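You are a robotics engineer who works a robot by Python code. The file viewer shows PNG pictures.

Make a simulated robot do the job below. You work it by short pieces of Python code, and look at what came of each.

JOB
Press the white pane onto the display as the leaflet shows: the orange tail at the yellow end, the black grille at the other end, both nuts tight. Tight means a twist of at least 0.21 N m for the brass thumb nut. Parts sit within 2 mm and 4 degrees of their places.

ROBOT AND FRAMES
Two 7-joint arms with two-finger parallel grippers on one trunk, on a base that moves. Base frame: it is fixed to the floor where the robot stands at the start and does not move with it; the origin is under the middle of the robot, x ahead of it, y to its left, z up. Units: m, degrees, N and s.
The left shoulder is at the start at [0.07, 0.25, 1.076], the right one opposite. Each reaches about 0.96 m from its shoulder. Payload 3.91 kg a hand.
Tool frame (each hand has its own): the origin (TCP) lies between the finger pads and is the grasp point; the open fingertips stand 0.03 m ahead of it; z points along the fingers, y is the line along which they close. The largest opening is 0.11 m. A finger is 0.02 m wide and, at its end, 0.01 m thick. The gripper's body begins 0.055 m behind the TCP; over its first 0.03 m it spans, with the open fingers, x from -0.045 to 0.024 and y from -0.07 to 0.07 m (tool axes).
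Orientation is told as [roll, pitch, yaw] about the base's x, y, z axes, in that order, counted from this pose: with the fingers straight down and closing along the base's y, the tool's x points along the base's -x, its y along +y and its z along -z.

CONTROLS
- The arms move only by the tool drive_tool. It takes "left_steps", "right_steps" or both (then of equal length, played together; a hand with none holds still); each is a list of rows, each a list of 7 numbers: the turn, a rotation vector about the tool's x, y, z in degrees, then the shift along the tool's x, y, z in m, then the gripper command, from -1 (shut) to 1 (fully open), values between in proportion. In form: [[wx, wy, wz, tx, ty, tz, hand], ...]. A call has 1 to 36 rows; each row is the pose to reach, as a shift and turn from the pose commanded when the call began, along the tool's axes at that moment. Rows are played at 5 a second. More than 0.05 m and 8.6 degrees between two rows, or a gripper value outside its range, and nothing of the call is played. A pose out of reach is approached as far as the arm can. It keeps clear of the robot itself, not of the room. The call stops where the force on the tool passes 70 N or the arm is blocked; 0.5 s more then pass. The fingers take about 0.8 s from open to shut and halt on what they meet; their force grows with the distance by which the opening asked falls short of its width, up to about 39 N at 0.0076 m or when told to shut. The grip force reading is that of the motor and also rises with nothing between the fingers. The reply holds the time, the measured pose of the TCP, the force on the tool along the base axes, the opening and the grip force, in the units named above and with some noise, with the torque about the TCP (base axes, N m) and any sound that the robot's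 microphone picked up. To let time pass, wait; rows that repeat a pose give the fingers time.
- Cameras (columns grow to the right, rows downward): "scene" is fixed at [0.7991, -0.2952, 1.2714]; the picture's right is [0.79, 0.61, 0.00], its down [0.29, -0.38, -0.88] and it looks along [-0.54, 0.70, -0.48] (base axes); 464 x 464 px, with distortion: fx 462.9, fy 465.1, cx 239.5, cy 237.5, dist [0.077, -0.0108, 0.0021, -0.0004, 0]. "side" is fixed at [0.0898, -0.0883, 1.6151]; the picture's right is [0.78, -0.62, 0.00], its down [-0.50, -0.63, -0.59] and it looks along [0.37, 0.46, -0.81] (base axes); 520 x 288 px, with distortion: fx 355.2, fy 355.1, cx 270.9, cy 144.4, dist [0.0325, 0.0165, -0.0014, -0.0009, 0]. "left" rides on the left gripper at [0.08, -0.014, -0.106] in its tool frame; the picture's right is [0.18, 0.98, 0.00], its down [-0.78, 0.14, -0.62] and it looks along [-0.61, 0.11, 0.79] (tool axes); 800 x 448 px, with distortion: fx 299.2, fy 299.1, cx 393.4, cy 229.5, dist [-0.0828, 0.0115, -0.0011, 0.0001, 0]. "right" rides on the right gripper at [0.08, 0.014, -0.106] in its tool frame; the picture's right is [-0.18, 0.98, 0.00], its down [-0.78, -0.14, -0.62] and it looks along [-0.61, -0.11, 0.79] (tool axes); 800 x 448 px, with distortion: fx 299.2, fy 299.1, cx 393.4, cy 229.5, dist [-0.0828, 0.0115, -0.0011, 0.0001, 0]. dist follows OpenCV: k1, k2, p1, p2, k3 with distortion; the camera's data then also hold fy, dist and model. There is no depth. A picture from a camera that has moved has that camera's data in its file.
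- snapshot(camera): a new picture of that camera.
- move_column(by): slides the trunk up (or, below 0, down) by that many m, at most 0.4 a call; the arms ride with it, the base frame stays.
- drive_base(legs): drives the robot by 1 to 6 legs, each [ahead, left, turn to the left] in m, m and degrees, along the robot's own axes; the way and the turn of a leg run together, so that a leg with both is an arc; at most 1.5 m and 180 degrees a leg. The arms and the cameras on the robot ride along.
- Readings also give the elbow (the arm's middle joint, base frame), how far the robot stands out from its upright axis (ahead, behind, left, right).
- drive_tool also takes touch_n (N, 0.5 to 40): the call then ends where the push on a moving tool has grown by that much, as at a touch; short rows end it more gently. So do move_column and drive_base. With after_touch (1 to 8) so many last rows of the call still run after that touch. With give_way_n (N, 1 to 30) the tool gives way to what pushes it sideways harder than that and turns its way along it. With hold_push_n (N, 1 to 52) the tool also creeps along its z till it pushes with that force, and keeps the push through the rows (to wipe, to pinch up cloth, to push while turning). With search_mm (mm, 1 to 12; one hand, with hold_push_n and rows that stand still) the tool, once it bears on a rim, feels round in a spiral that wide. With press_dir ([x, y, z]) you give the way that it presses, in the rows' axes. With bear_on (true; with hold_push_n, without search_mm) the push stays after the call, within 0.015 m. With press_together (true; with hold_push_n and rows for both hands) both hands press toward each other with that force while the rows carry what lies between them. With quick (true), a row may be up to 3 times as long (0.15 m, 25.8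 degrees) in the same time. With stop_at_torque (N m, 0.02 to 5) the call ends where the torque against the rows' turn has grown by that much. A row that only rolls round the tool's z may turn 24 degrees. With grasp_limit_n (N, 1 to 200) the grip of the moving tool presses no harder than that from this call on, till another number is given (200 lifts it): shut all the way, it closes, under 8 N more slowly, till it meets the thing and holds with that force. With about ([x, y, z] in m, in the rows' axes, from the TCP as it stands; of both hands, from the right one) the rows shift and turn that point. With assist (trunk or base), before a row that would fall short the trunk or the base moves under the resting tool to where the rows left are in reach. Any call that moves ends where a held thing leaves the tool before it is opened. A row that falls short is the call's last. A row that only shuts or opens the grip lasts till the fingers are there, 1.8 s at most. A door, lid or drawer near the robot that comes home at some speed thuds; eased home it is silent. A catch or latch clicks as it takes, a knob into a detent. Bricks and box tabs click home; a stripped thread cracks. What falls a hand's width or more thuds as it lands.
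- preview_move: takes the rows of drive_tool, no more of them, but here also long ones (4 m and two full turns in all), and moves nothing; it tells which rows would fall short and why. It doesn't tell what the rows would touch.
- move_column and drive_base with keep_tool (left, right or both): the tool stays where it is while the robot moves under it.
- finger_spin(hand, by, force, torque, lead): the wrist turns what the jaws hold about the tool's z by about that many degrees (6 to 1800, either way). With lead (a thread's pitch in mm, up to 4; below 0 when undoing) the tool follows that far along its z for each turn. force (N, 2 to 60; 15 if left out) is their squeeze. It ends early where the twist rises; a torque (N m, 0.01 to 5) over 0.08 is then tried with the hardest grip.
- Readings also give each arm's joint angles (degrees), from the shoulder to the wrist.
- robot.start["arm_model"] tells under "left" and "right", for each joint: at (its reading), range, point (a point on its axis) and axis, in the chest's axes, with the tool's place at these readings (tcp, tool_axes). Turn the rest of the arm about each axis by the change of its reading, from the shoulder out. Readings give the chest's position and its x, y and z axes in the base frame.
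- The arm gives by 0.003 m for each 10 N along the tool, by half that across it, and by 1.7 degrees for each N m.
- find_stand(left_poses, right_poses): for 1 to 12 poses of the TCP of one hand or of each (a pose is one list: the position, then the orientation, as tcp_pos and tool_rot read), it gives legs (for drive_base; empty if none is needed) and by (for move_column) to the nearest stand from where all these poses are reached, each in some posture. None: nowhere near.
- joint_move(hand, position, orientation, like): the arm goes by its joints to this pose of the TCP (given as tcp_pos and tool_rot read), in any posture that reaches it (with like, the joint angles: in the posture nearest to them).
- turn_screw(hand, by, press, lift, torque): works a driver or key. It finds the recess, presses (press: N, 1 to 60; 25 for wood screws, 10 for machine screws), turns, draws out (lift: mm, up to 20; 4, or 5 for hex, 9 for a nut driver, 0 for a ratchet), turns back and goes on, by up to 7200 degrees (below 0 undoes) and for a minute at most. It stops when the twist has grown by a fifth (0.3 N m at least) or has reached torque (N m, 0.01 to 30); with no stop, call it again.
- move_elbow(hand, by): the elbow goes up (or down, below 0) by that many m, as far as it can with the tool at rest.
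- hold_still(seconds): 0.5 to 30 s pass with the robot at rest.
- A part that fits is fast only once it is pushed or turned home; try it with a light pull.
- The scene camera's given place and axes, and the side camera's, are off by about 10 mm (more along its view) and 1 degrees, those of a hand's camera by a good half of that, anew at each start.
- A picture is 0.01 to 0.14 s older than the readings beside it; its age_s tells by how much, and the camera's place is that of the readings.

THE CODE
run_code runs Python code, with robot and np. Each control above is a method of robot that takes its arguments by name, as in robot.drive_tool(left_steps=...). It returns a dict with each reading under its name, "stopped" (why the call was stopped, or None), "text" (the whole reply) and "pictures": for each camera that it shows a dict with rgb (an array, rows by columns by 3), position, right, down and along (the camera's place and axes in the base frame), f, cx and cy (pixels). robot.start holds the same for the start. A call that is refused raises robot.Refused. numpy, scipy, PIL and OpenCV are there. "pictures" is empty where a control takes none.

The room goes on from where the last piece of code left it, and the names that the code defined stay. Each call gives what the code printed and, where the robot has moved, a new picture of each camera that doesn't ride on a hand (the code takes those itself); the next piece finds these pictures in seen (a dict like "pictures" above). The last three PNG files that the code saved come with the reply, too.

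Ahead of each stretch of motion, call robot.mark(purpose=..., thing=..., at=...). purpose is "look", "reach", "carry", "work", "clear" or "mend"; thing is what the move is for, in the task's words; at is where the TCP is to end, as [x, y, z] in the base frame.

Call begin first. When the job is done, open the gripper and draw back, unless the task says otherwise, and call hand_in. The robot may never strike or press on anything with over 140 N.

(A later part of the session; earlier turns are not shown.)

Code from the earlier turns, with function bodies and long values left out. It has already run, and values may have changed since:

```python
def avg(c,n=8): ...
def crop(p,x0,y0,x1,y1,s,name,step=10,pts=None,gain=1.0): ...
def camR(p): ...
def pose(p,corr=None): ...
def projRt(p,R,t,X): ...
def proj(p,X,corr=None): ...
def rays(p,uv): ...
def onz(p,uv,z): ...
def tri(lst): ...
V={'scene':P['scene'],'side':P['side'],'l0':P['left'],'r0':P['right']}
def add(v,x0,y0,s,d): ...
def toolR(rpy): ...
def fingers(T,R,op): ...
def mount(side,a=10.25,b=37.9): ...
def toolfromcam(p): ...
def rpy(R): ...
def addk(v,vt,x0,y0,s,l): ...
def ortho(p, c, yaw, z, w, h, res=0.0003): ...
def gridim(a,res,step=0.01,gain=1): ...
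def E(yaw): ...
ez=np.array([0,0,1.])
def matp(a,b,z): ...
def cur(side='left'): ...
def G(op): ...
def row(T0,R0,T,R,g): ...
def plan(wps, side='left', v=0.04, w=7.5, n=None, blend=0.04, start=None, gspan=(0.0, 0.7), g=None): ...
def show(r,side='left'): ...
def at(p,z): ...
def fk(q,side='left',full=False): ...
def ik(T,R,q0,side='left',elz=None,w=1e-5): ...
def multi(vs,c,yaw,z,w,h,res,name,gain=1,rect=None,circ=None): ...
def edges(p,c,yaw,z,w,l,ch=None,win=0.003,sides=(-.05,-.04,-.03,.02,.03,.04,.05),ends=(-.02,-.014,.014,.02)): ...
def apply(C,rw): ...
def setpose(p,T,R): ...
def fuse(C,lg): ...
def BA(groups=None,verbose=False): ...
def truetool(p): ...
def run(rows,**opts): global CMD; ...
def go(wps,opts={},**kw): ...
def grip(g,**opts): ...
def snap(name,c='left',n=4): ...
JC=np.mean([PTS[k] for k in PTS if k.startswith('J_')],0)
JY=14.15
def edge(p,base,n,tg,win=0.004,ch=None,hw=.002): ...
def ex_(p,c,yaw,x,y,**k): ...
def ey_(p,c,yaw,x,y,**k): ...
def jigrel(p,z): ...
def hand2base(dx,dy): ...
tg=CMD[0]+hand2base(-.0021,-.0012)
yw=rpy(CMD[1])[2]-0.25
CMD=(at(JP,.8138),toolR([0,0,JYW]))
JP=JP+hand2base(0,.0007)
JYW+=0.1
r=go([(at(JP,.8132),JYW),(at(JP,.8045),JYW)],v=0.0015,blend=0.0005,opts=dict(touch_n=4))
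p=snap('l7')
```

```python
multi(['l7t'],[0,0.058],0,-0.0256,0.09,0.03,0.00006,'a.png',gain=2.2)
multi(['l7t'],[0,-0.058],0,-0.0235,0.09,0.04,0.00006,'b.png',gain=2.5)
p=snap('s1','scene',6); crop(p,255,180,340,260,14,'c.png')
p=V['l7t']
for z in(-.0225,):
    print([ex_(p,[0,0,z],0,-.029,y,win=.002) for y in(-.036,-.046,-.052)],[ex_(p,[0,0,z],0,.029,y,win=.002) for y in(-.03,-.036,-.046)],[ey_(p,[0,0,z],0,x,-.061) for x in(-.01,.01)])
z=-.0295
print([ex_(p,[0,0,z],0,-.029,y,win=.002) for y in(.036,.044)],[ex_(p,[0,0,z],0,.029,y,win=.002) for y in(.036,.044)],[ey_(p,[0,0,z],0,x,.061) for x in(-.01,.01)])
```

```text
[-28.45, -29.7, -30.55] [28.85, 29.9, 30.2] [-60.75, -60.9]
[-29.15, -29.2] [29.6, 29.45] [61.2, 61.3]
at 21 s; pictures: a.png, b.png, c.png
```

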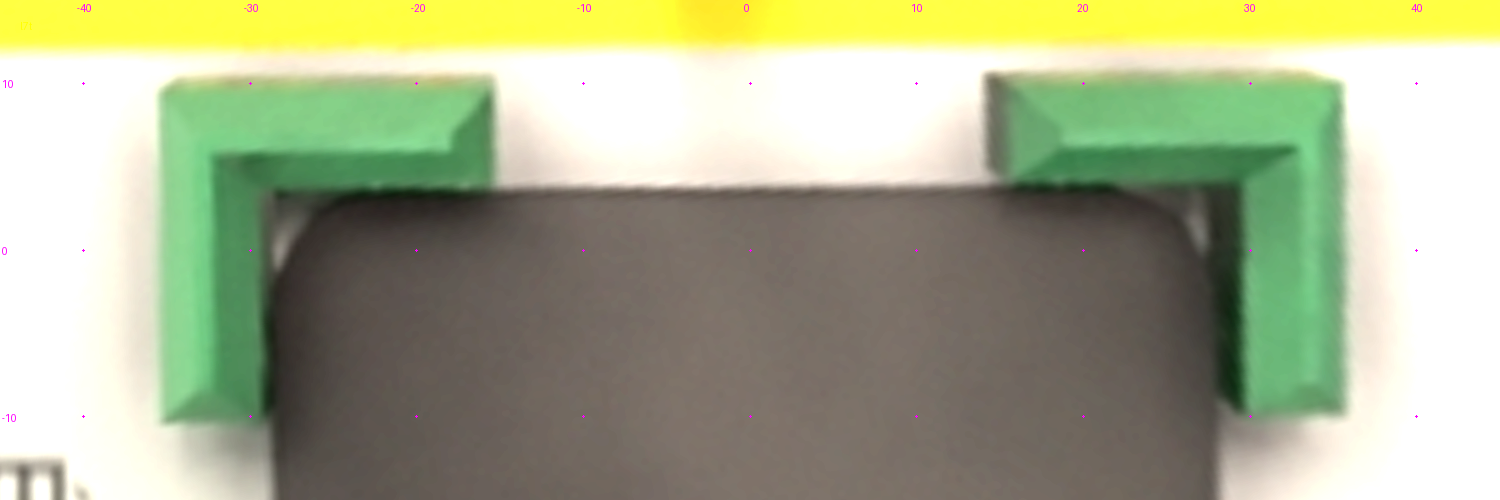

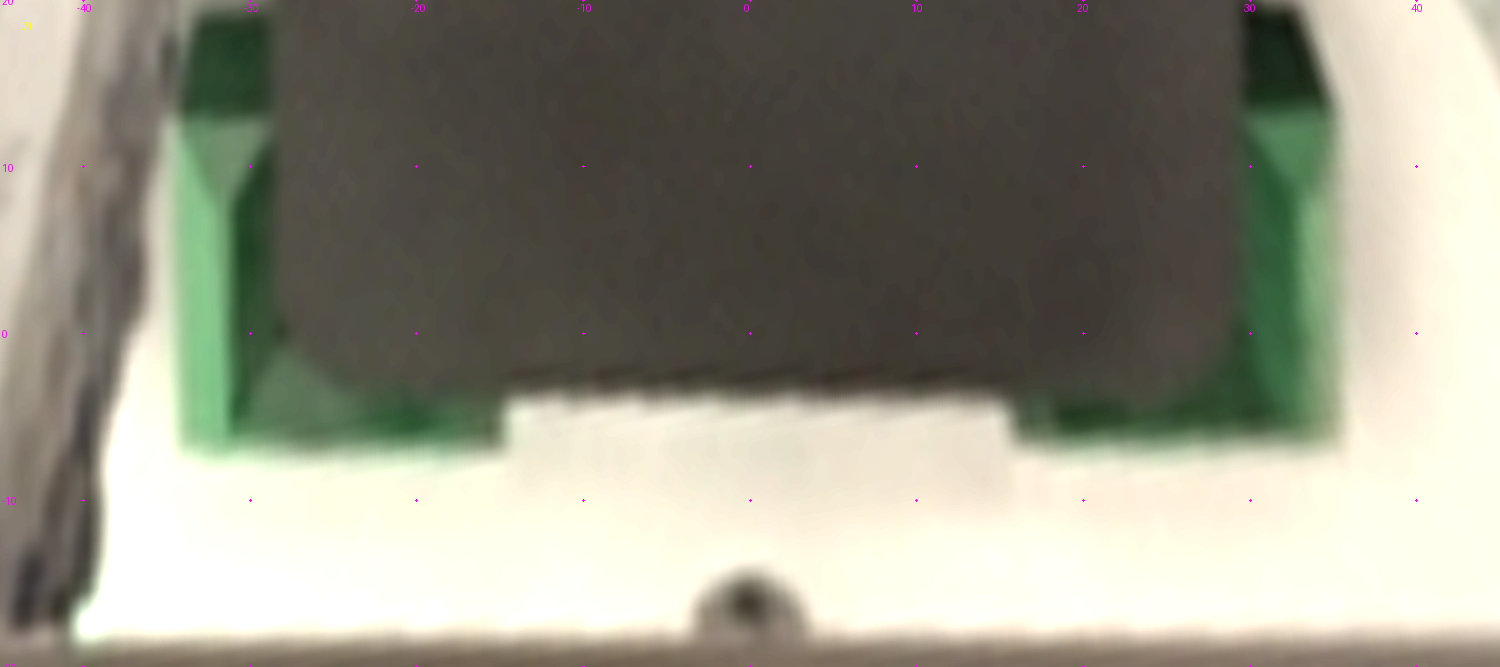

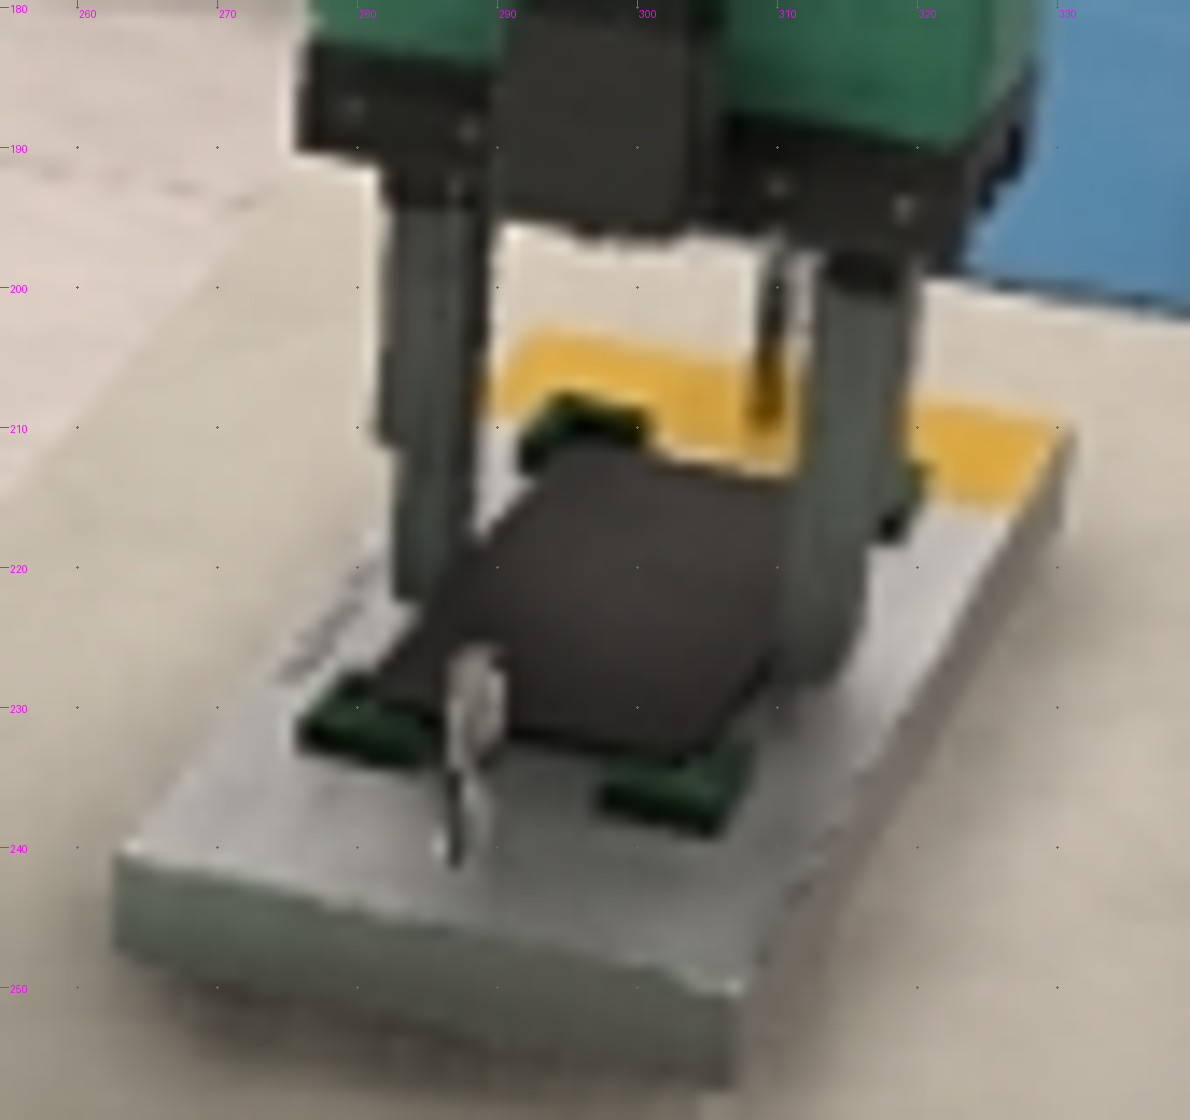

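```python
CMD=(at(JP,.8095),toolR([0,0,JYW]))
JP=JP+hand2base(0.0002,.0004); JYW+=0.25
r=go([(at(JP,.8092),JYW),(at(JP,.8035),JYW)],v=0.0012,blend=0.0003,opts=dict(touch_n=7))
p=snap('l8')
edges(V['l8t'],[0,0],0,-.026,.058,.122,sides=(-.036,.02,.03,.04),ends=(-.01,.01))
jigrel(V['l8t'],JC[2]-CMD[0][2])
crop(p,220,0,570,320,4,'a.png',step=20,gain=1.3)
p=snap('s1','scene',6); crop(p,255,180,340,260,10,'c.png')
```

```text
stopped stopped in row 5 (left hand): the force on the tool changed by as much as was asked; the commanded pose now lies on the row's line, as far along as the tool got | t 23.0 | cam-tcp [0.3323 0.5592 0.8113] [ -0.08  -0.05 -75.89] | read [0.3337, 0.5584, 0.8093] [-0.1, 0.1, -75.8]
   F [0.6, 0.2, 1.5] M [0.0, -0.02, -0.03] open 0.0571 grip 14.0 q [61.4, 106.0, -80.6, 121.5, 86.9, -70.5, -59.1]
    {"left joints allow a turn about the tool's z of": [110.0, -230.0], 'stopped in row 5 (left hand)': "the force on the tool changed by as much as was asked; the commanded pose now lies on the row's line, as far along as the tool got"}
   cmd [0.333  0.5588 0.8103] [ -0.09   0.03 -75.85] 8 rows
 -x side [0.05, 0.2, 0.2, 0.3]
 +x side [1.1, -0.2, -0.35, -0.6]
 -y end  [-2.65, -2.65]
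 +y end  [0.7, 0.8]
 left  [-50.25] [-51.7, -49.9, -48.5]
 right [51.0, 50.95] [51.7, 52.75, 52.7, 53.3, 52.35]
 yellow [69.15, 69.2, 69.2, 69.25]
at 23 s; pictures: scene, side, a.png, c.png
```

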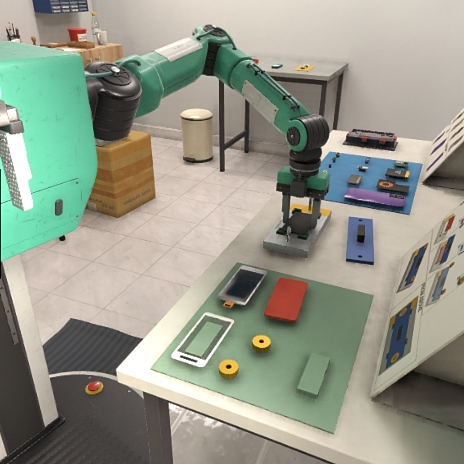

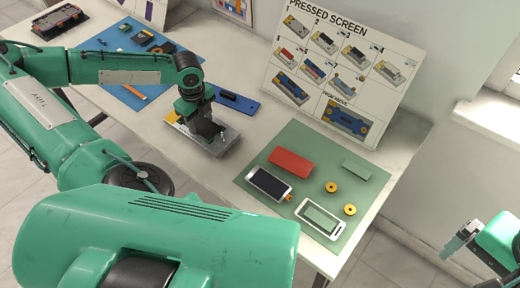

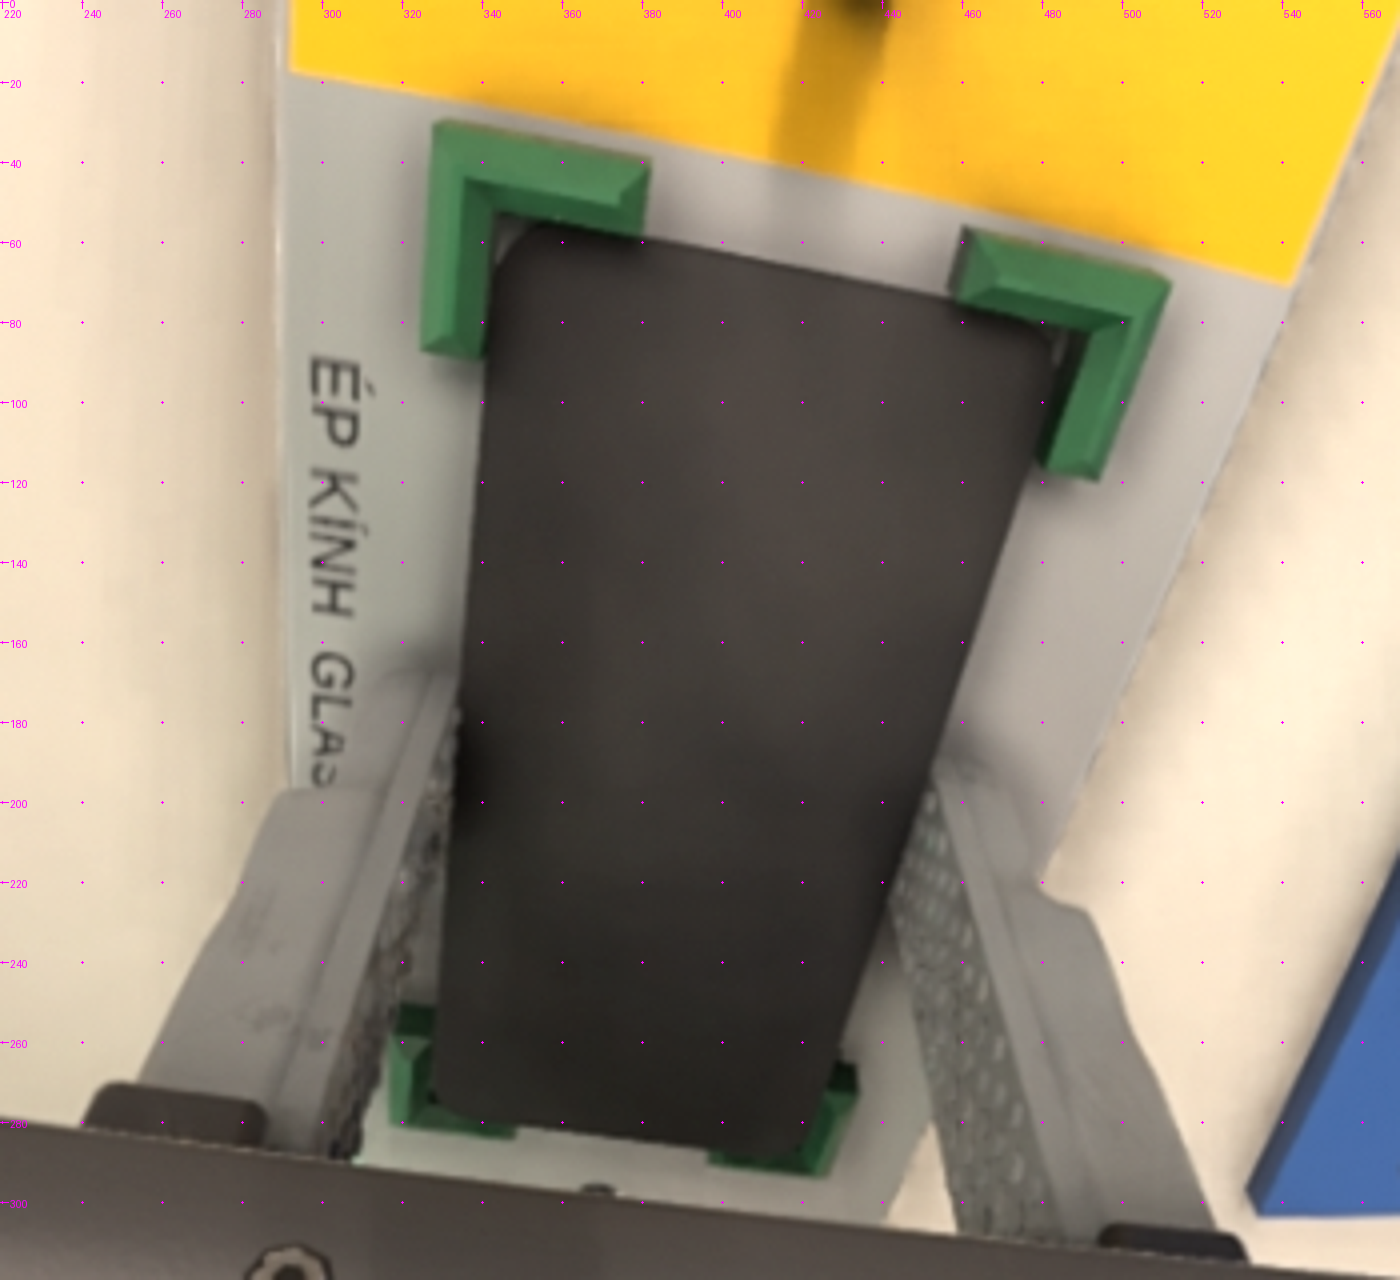

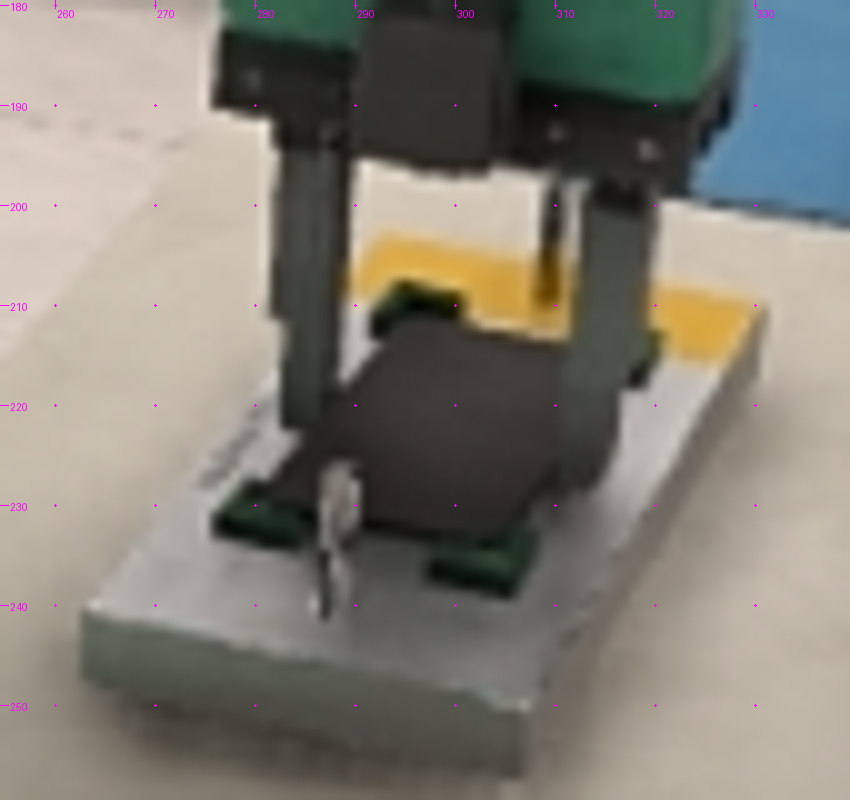

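```python
p=snap('l8',n=16); p=V['l8t']
import matplotlib
```

```text
Traceback (most recent call last):
  File "code28", line 3, in <module>
    import matplotlib
ModuleNotFoundError: No module named 'matplotlib'
at 23 s; pictures: none, as the robot has not moved
```

```python
p=V['l8t']
multi(['l8t'],[0,0.058],0,-0.0255,0.09,0.03,0.00006,'a.png',gain=2.2)
multi(['l8t'],[0,-0.052],0,-0.0255,0.09,0.04,0.00006,'b.png',gain=2.5)
GN=(-.5,1,-.5)
for v,z in(('l6t',-.0296),('l7t',-.0254),('l8t',-.0252)):
    p=V[v]; c=[0,0,z]
    print(v,'near outer x',ex_(p,c,0,-.0353,.056,win=.002),ex_(p,c,0,.0353,.056,win=.002),'inner x',ex_(p,c,0,-.0293,.056,win=.0012,ch=GN),ex_(p,c,0,.0293,.056,win=.0012,ch=GN),
      'outer y',[ey_(p,c,0,x,.0678,win=.0015) for x in(-.024,.024)],'inner y',[ey_(p,c,0,x,.0618,win=.001,ch=GN) for x in(-.024,.024)])
    print('   far outer x',ex_(p,c,0,-.0353,-.056,win=.002,hw=.005),ex_(p,c,0,.0353,-.056,win=.002,hw=.005))
    c=[0,0,z+.003]
    print('   ridge y near',[ey_(p,c,0,x,.0648,win=.001) for x in(-.024,.024)],'far',[ey_(p,c,0,x,-.0645,win=.002) for x in(-.024,.024)], 'ridge x far',ex_(p,c,0,-.0323,-.056,win=.0015,hw=.004),ex_(p,c,0,.0323,-.056,win=.0015,hw=.004))
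p=V['l8t']
for y in(.04,.03,.02,-.025,-.033):
    c=[0,0,-.026-y*.057]; print(y,ex_(p,c,0,-.029,y,win=.0015),ex_(p,c,0,.029,y,win=.0015))
```

```text
l6t near outer x -35.95 35.4 inner x -29.8 29.65 outer y [68.6, 68.6] inner y [61.95, 62.15]
   far outer x -36.75 34.05
   ridge y near [64.55, 64.85] far [-64.35, -63.9] ridge x far -31.6 32.5
l7t near outer x -35.4 35.65 inner x -29.2 29.45 outer y [68.45, 68.6] inner y [61.65, 61.95]
   far outer x -36.6 34.0
   ridge y near [64.35, 64.65] far [-63.85, -63.5] ridge x far -31.4 32.7
l8t near outer x -35.25 35.75 inner x -29.1 29.55 outer y [68.35, 68.3] inner y [61.6, 61.65]
   far outer x -36.6 35.8
   ridge y near [64.3, 64.35] far [-63.95, -63.95] ridge x far -31.6 32.25
0.04 -29.0 29.15
0.03 -29.0 29.2
0.02 -28.95 29.2
-0.025 -28.75 29.4
-0.033 -28.75 29.45
at 23 s; pictures: a.png, b.png
```

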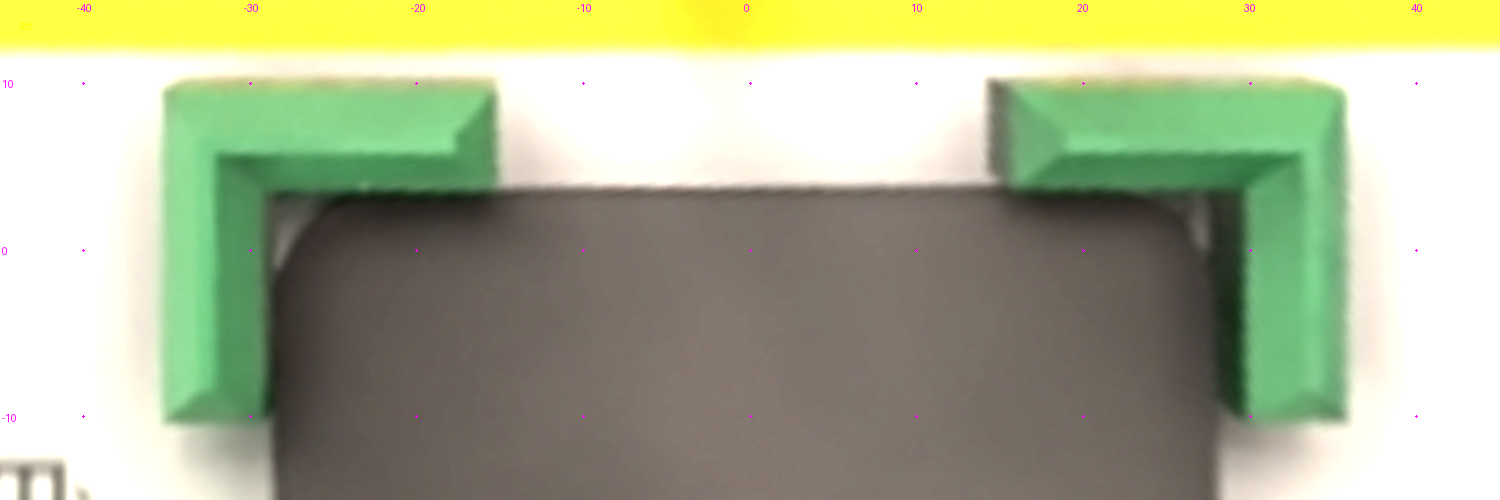

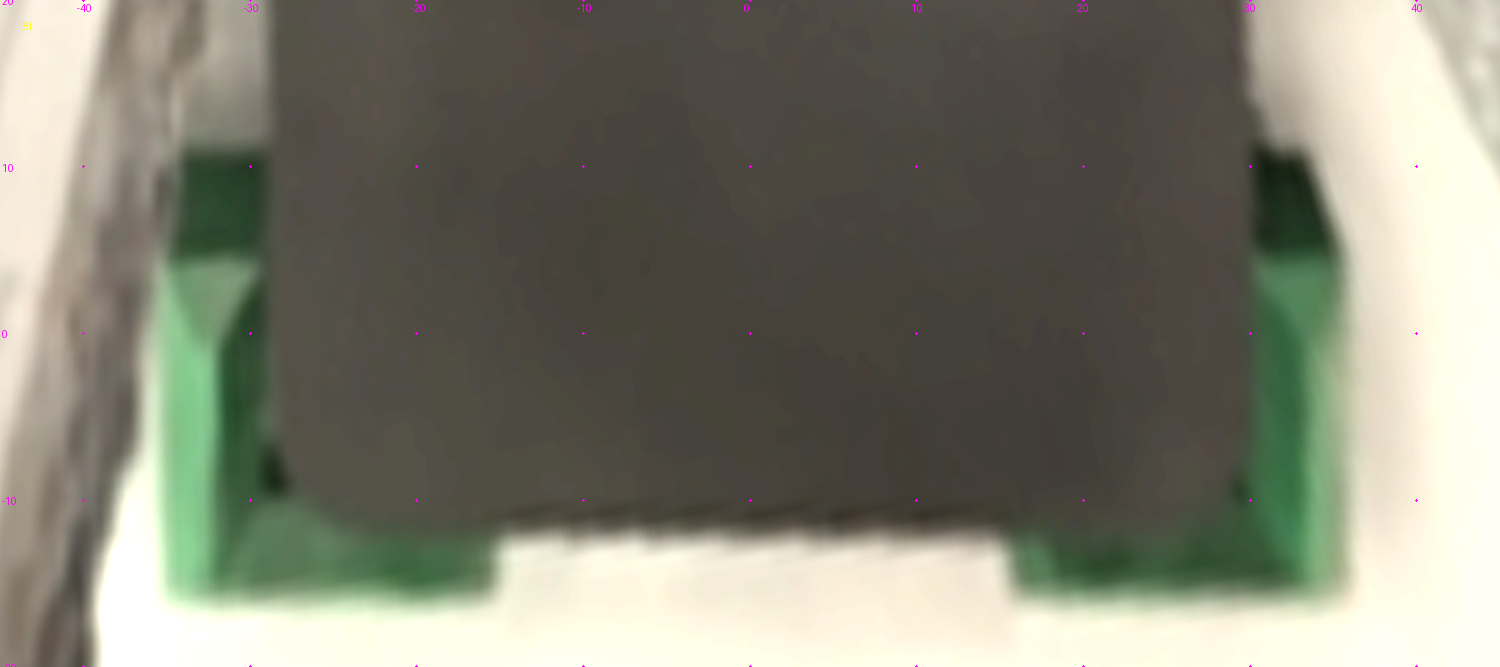

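```python
CMD=(at(JP,.8093),toolR([0,0,JYW]))
JP=JP+hand2base(0.0,.0005); JYW-=0.17
rows=[[float(x) for x in row(*CMD,at(JP,z),toolR([0,0,JYW]),-1)] for z in(.8097,.8094,.8085,.8075,.8065,.8055,.8045,.8035,.8025)]
r=run(rows,touch_n=10)
p=snap('l9')
edges(V['l9t'],[0,0],0,-.026,.058,.122,sides=(-.036,.02,.03,.04),ends=(-.01,.01))
jigrel(V['l9t'],JC[2]-CMD[0][2])
crop(p,220,0,570,320,4,'a.png',step=20,gain=1.3)
p=snap('s1','scene',6); crop(p,255,180,340,260,10,'c.png')
```

```text
stopped stopped in row 8 (left hand): the force on the tool changed by as much as was asked; the commanded pose now lies on the row's line, as far along as the tool got | t 25.1 | cam-tcp [0.3323 0.5597 0.8113] [ -0.05  -0.02 -75.88] | read [0.3325, 0.5606, 0.8099] [-0.1, 0.2, -75.9]
   F [0.4, 0.2, 1.2] M [0.02, 0.0, 0.04] open 0.0571 grip 13.7 q [61.2, 106.0, -80.5, 121.5, 86.9, -70.4, -59.1]
    {"left joints allow a turn about the tool's z of": [110.0, -230.0], 'stopped in row 8 (left hand)': "the force on the tool changed by as much as was asked; the commanded pose now lies on the row's line, as far along as the tool got"}
   cmd [0.3324 0.5601 0.8106] [ -0.07   0.09 -75.89] 9 rows
 -x side [0.05, 0.2, 0.2, 0.25]
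 +x side [1.1, -0.2, -0.35, -0.6]
 -y end  [-2.65, -2.65]
 +y end  [0.7, 0.8]
 left  [-50.35] [-51.85, -48.5, -48.55]
 right [51.05, 51.05] [51.85, 52.85, 52.7, 53.15, 52.35]
 yellow [68.65, 68.7, 68.7, 68.8]
at 25 s; pictures: scene, side, a.png, c.png
```

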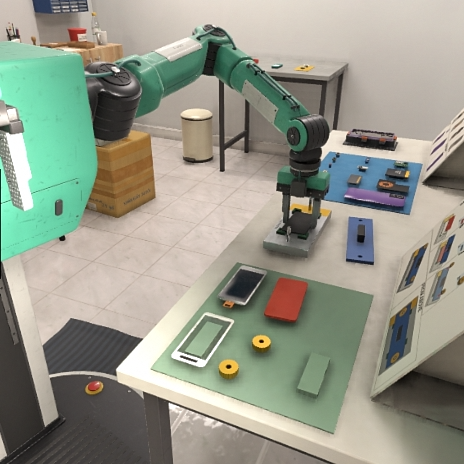

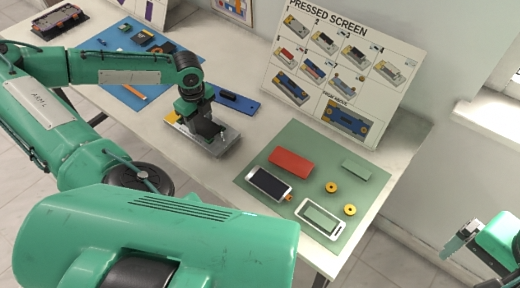

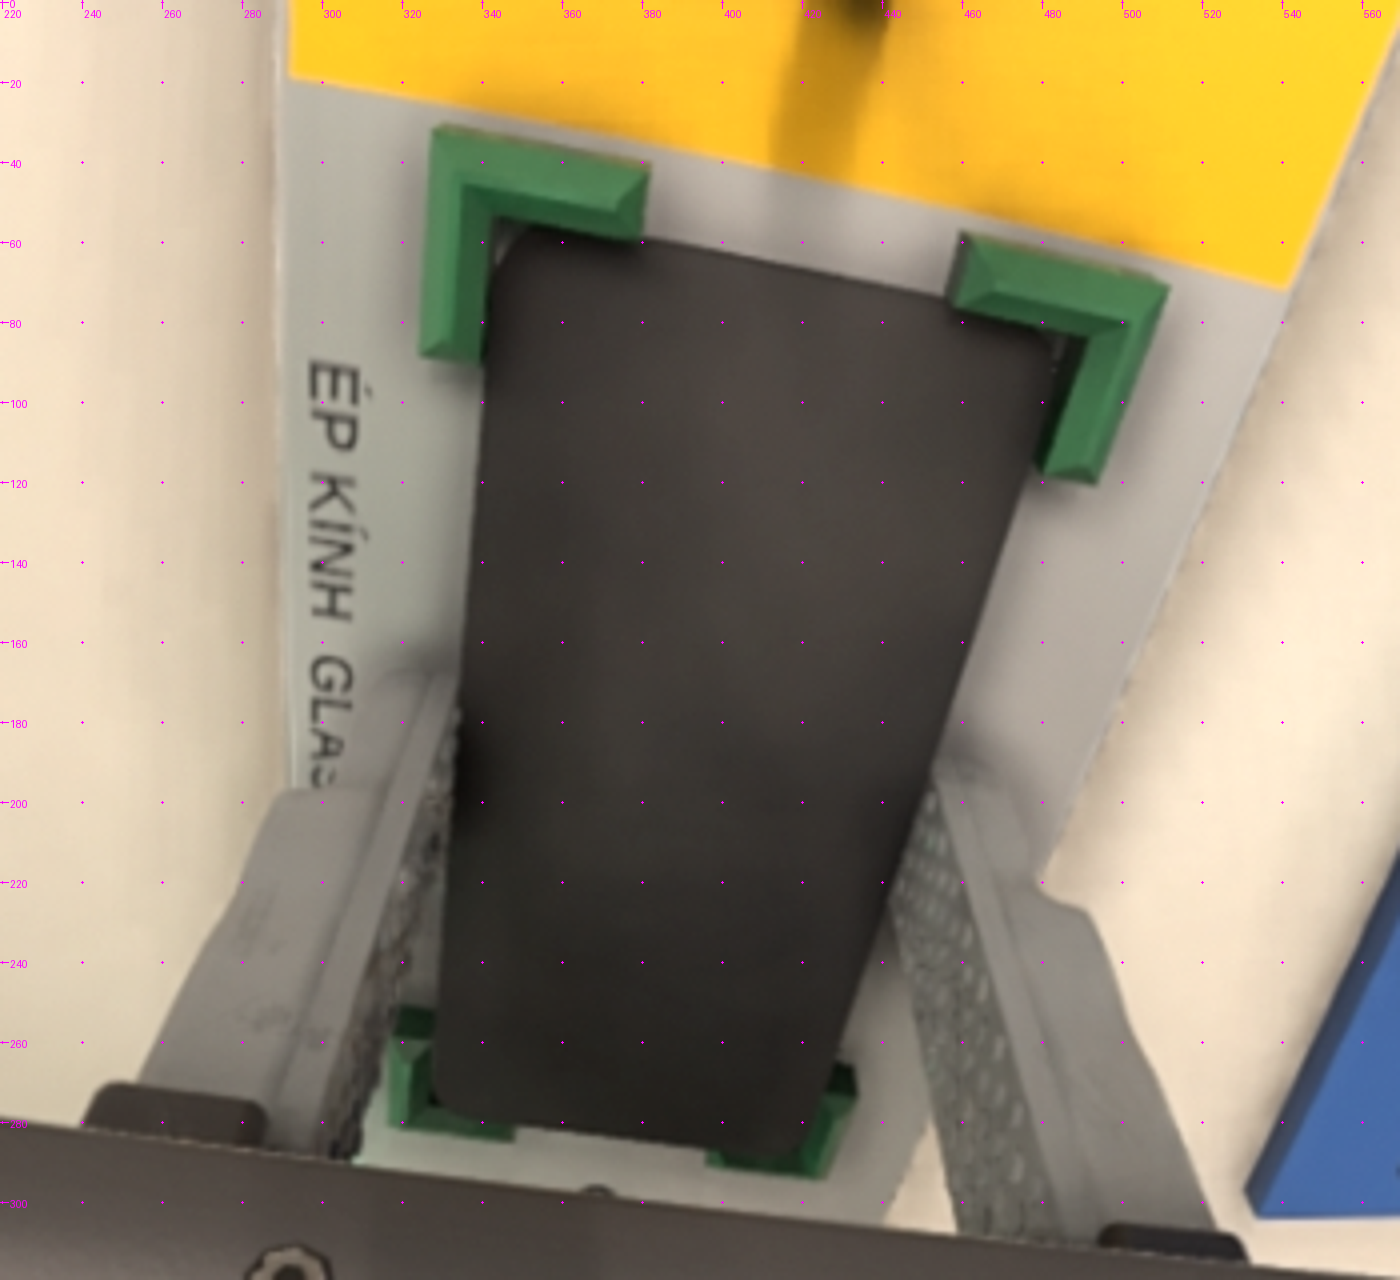

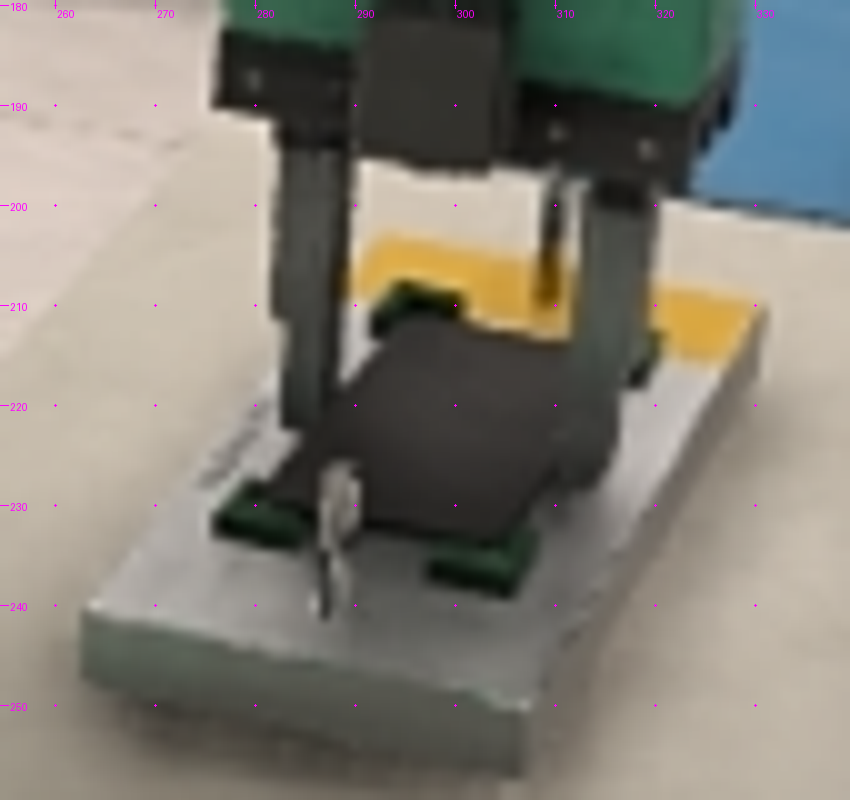

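```python
snap('l9',n=12)
def guides(v,z):
    p=V[v]; c=[0,0,z]
    print(v,'near outer x',ex_(p,c,0,-.0353,.056,win=.002),ex_(p,c,0,.0353,.056,win=.002),'inner x',ex_(p,c,0,-.0293,.056,win=.0012,ch=GN),ex_(p,c,0,.0293,.056,win=.0012,ch=GN),
      'outer y',[ey_(p,c,0,x,.0678,win=.0015) for x in(-.024,.024)],'inner y',[ey_(p,c,0,x,.0615,win=.001,ch=GN) for x in(-.024,.024)])
    c=[0,0,z+.003]
    print('   ridge y near',[ey_(p,c,0,x,.0645,win=.0012) for x in(-.024,.024)],'far',[ey_(p,c,0,x,-.0645,win=.002) for x in(-.024,.024)], 'ridge x near',ex_(p,c,0,-.0323,.056,win=.0012,hw=.004),ex_(p,c,0,.0323,.056,win=.0012,hw=.004),'far',ex_(p,c,0,-.0323,-.056,win=.0015,hw=.004),ex_(p,c,0,.0323,-.056,win=.0015,hw=.004))
guides('l8t',-.0252);guides('l9t',-.0252)
multi(['l9t'],[0,0.058],0,-0.0255,0.09,0.03,0.00006,'a.png',gain=2.2)
multi(['l9t'],[0,-0.052],0,-0.0255,0.09,0.04,0.00006,'b.png',gain=2.5)
p=V['s1']
def jp(x,y,z): a1,a2=E(JY); return JC+a1*x+a2*y+ez*z
crop(p,265,200,330,250,20,'c.png',gain=1.6,pts=[proj(p,[jp(-.029,-.061,h),jp(.029,-.061,h)]) for h in(.003,.010)]+[proj(p,[jp(-.029,.061,.003),jp(.029,.061,.003)])])
```

```text
l8t near outer x -35.25 35.75 inner x -29.1 29.55 outer y [68.35, 68.3] inner y [61.55, 61.6]
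   ridge y near [64.2, 64.3] far [-63.95, -63.95] ridge x near -31.75 32.0 far -31.6 32.25
l9t near outer x -35.35 35.7 inner x -29.15 29.5 outer y [67.9, 67.8] inner y [61.15, 61.2]
   ridge y near [63.8, 63.85] far [-64.65, -64.5] ridge x near -31.75 31.95 far -31.7 32.15
at 25 s; pictures: a.png, b.png, c.png
```

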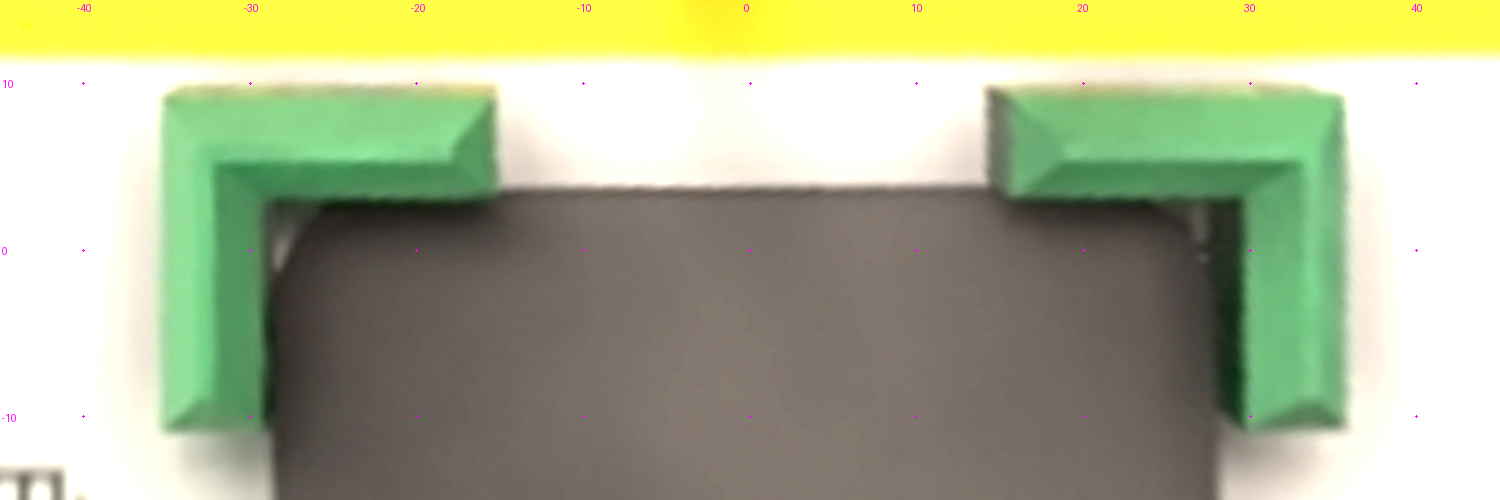

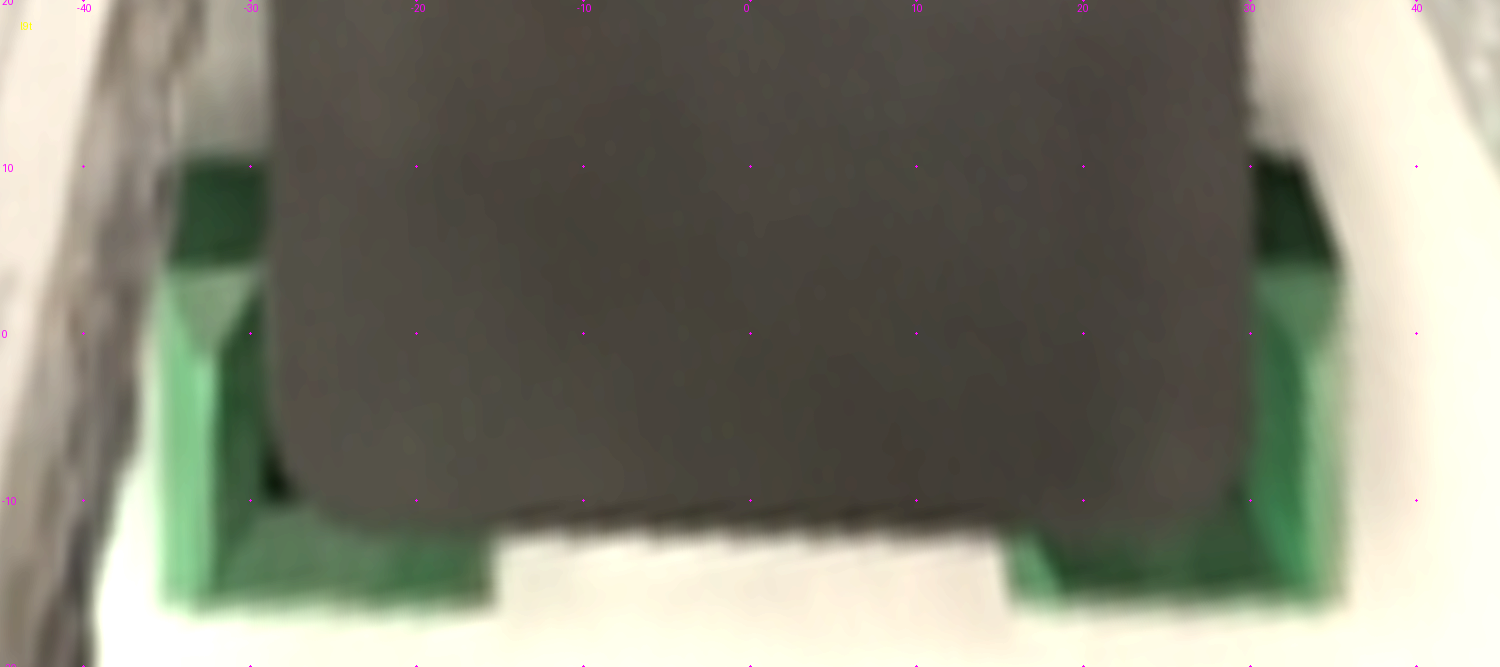

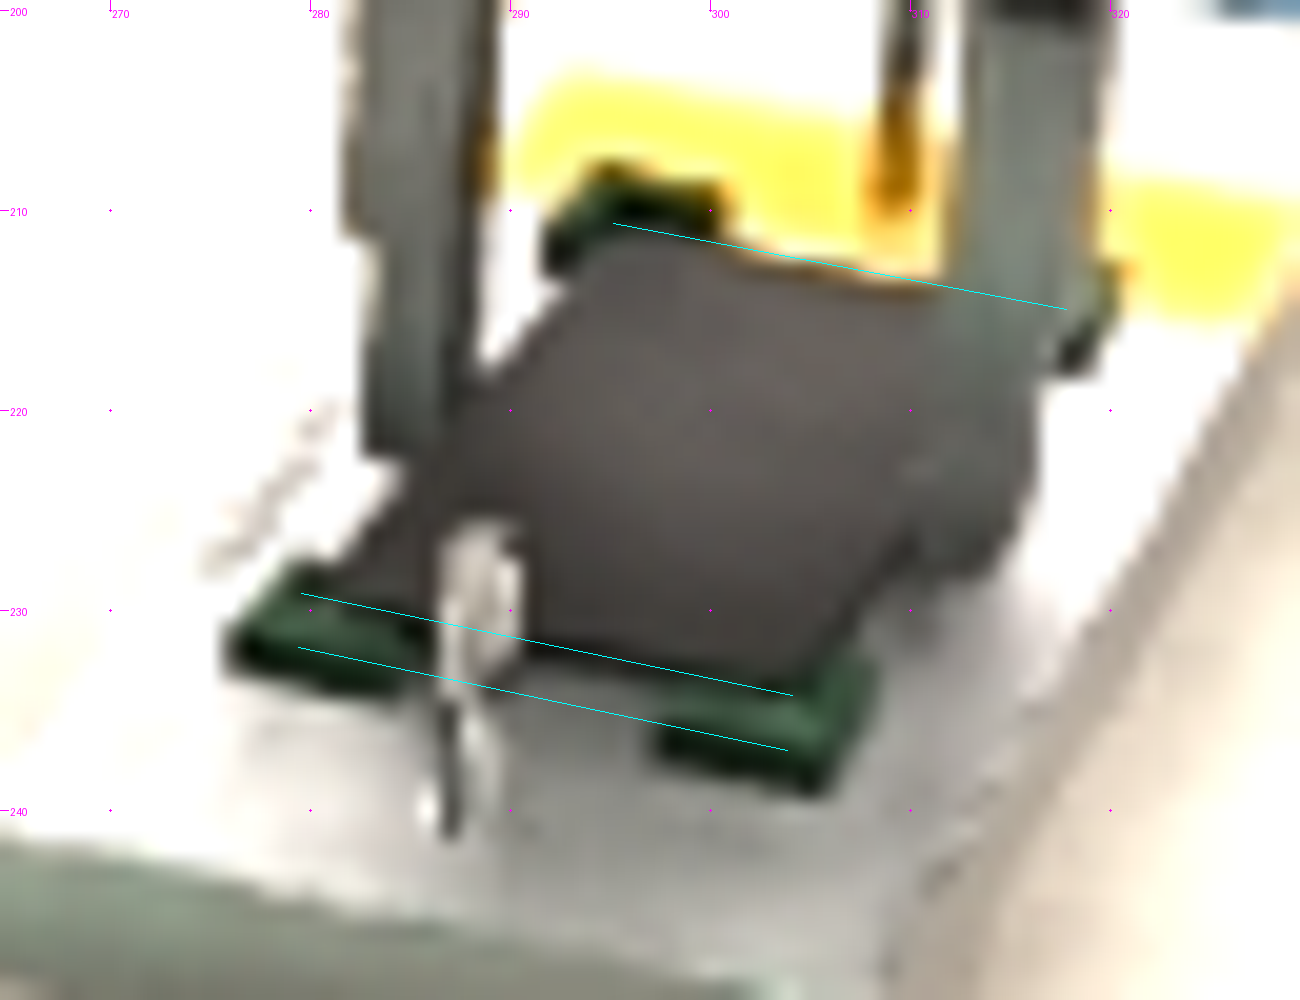

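```python
p=snap('s1','scene',16)
def tips(T,R,op):
    out=[]
    for sg in(1,-1):
        q=np.array([[-.01,op/2,.03],[.01,op/2,.03],[.01,op/2+.01,.03],[-.01,op/2+.01,.03],[-.01,op/2,.03],[-.01,op/2,0.0],[-.01,op/2+.01,0.0],[-.01,op/2+.01,.03]])*[1,sg,1]
        out.append(T+q@R.T)
    return out
crop(p,265,200,330,250,20,'c.png',gain=1.3,pts=[proj(p,q) for q in tips(jp(0,0,.0327),toolR([0,0,JY-90]),.058)])
p=snap('d1','side',16)
crop(p,165,100,235,155,18,'b.png',gain=1.3,pts=[proj(p,q) for q in tips(jp(0,0,.0327),toolR([0,0,JY-90]),.058)])
p=V['l9t']
crop(p,300,150,480,240,9,'a.png',gain=1.5,pts=[proj(p,np.array([sg*.029,y,z])) for sg in(1,-1) for y in(.01,-.01) for z in(-.03,-.026,-.02)])
```

```text
at 25 s; pictures: c.png, b.png, a.png
```

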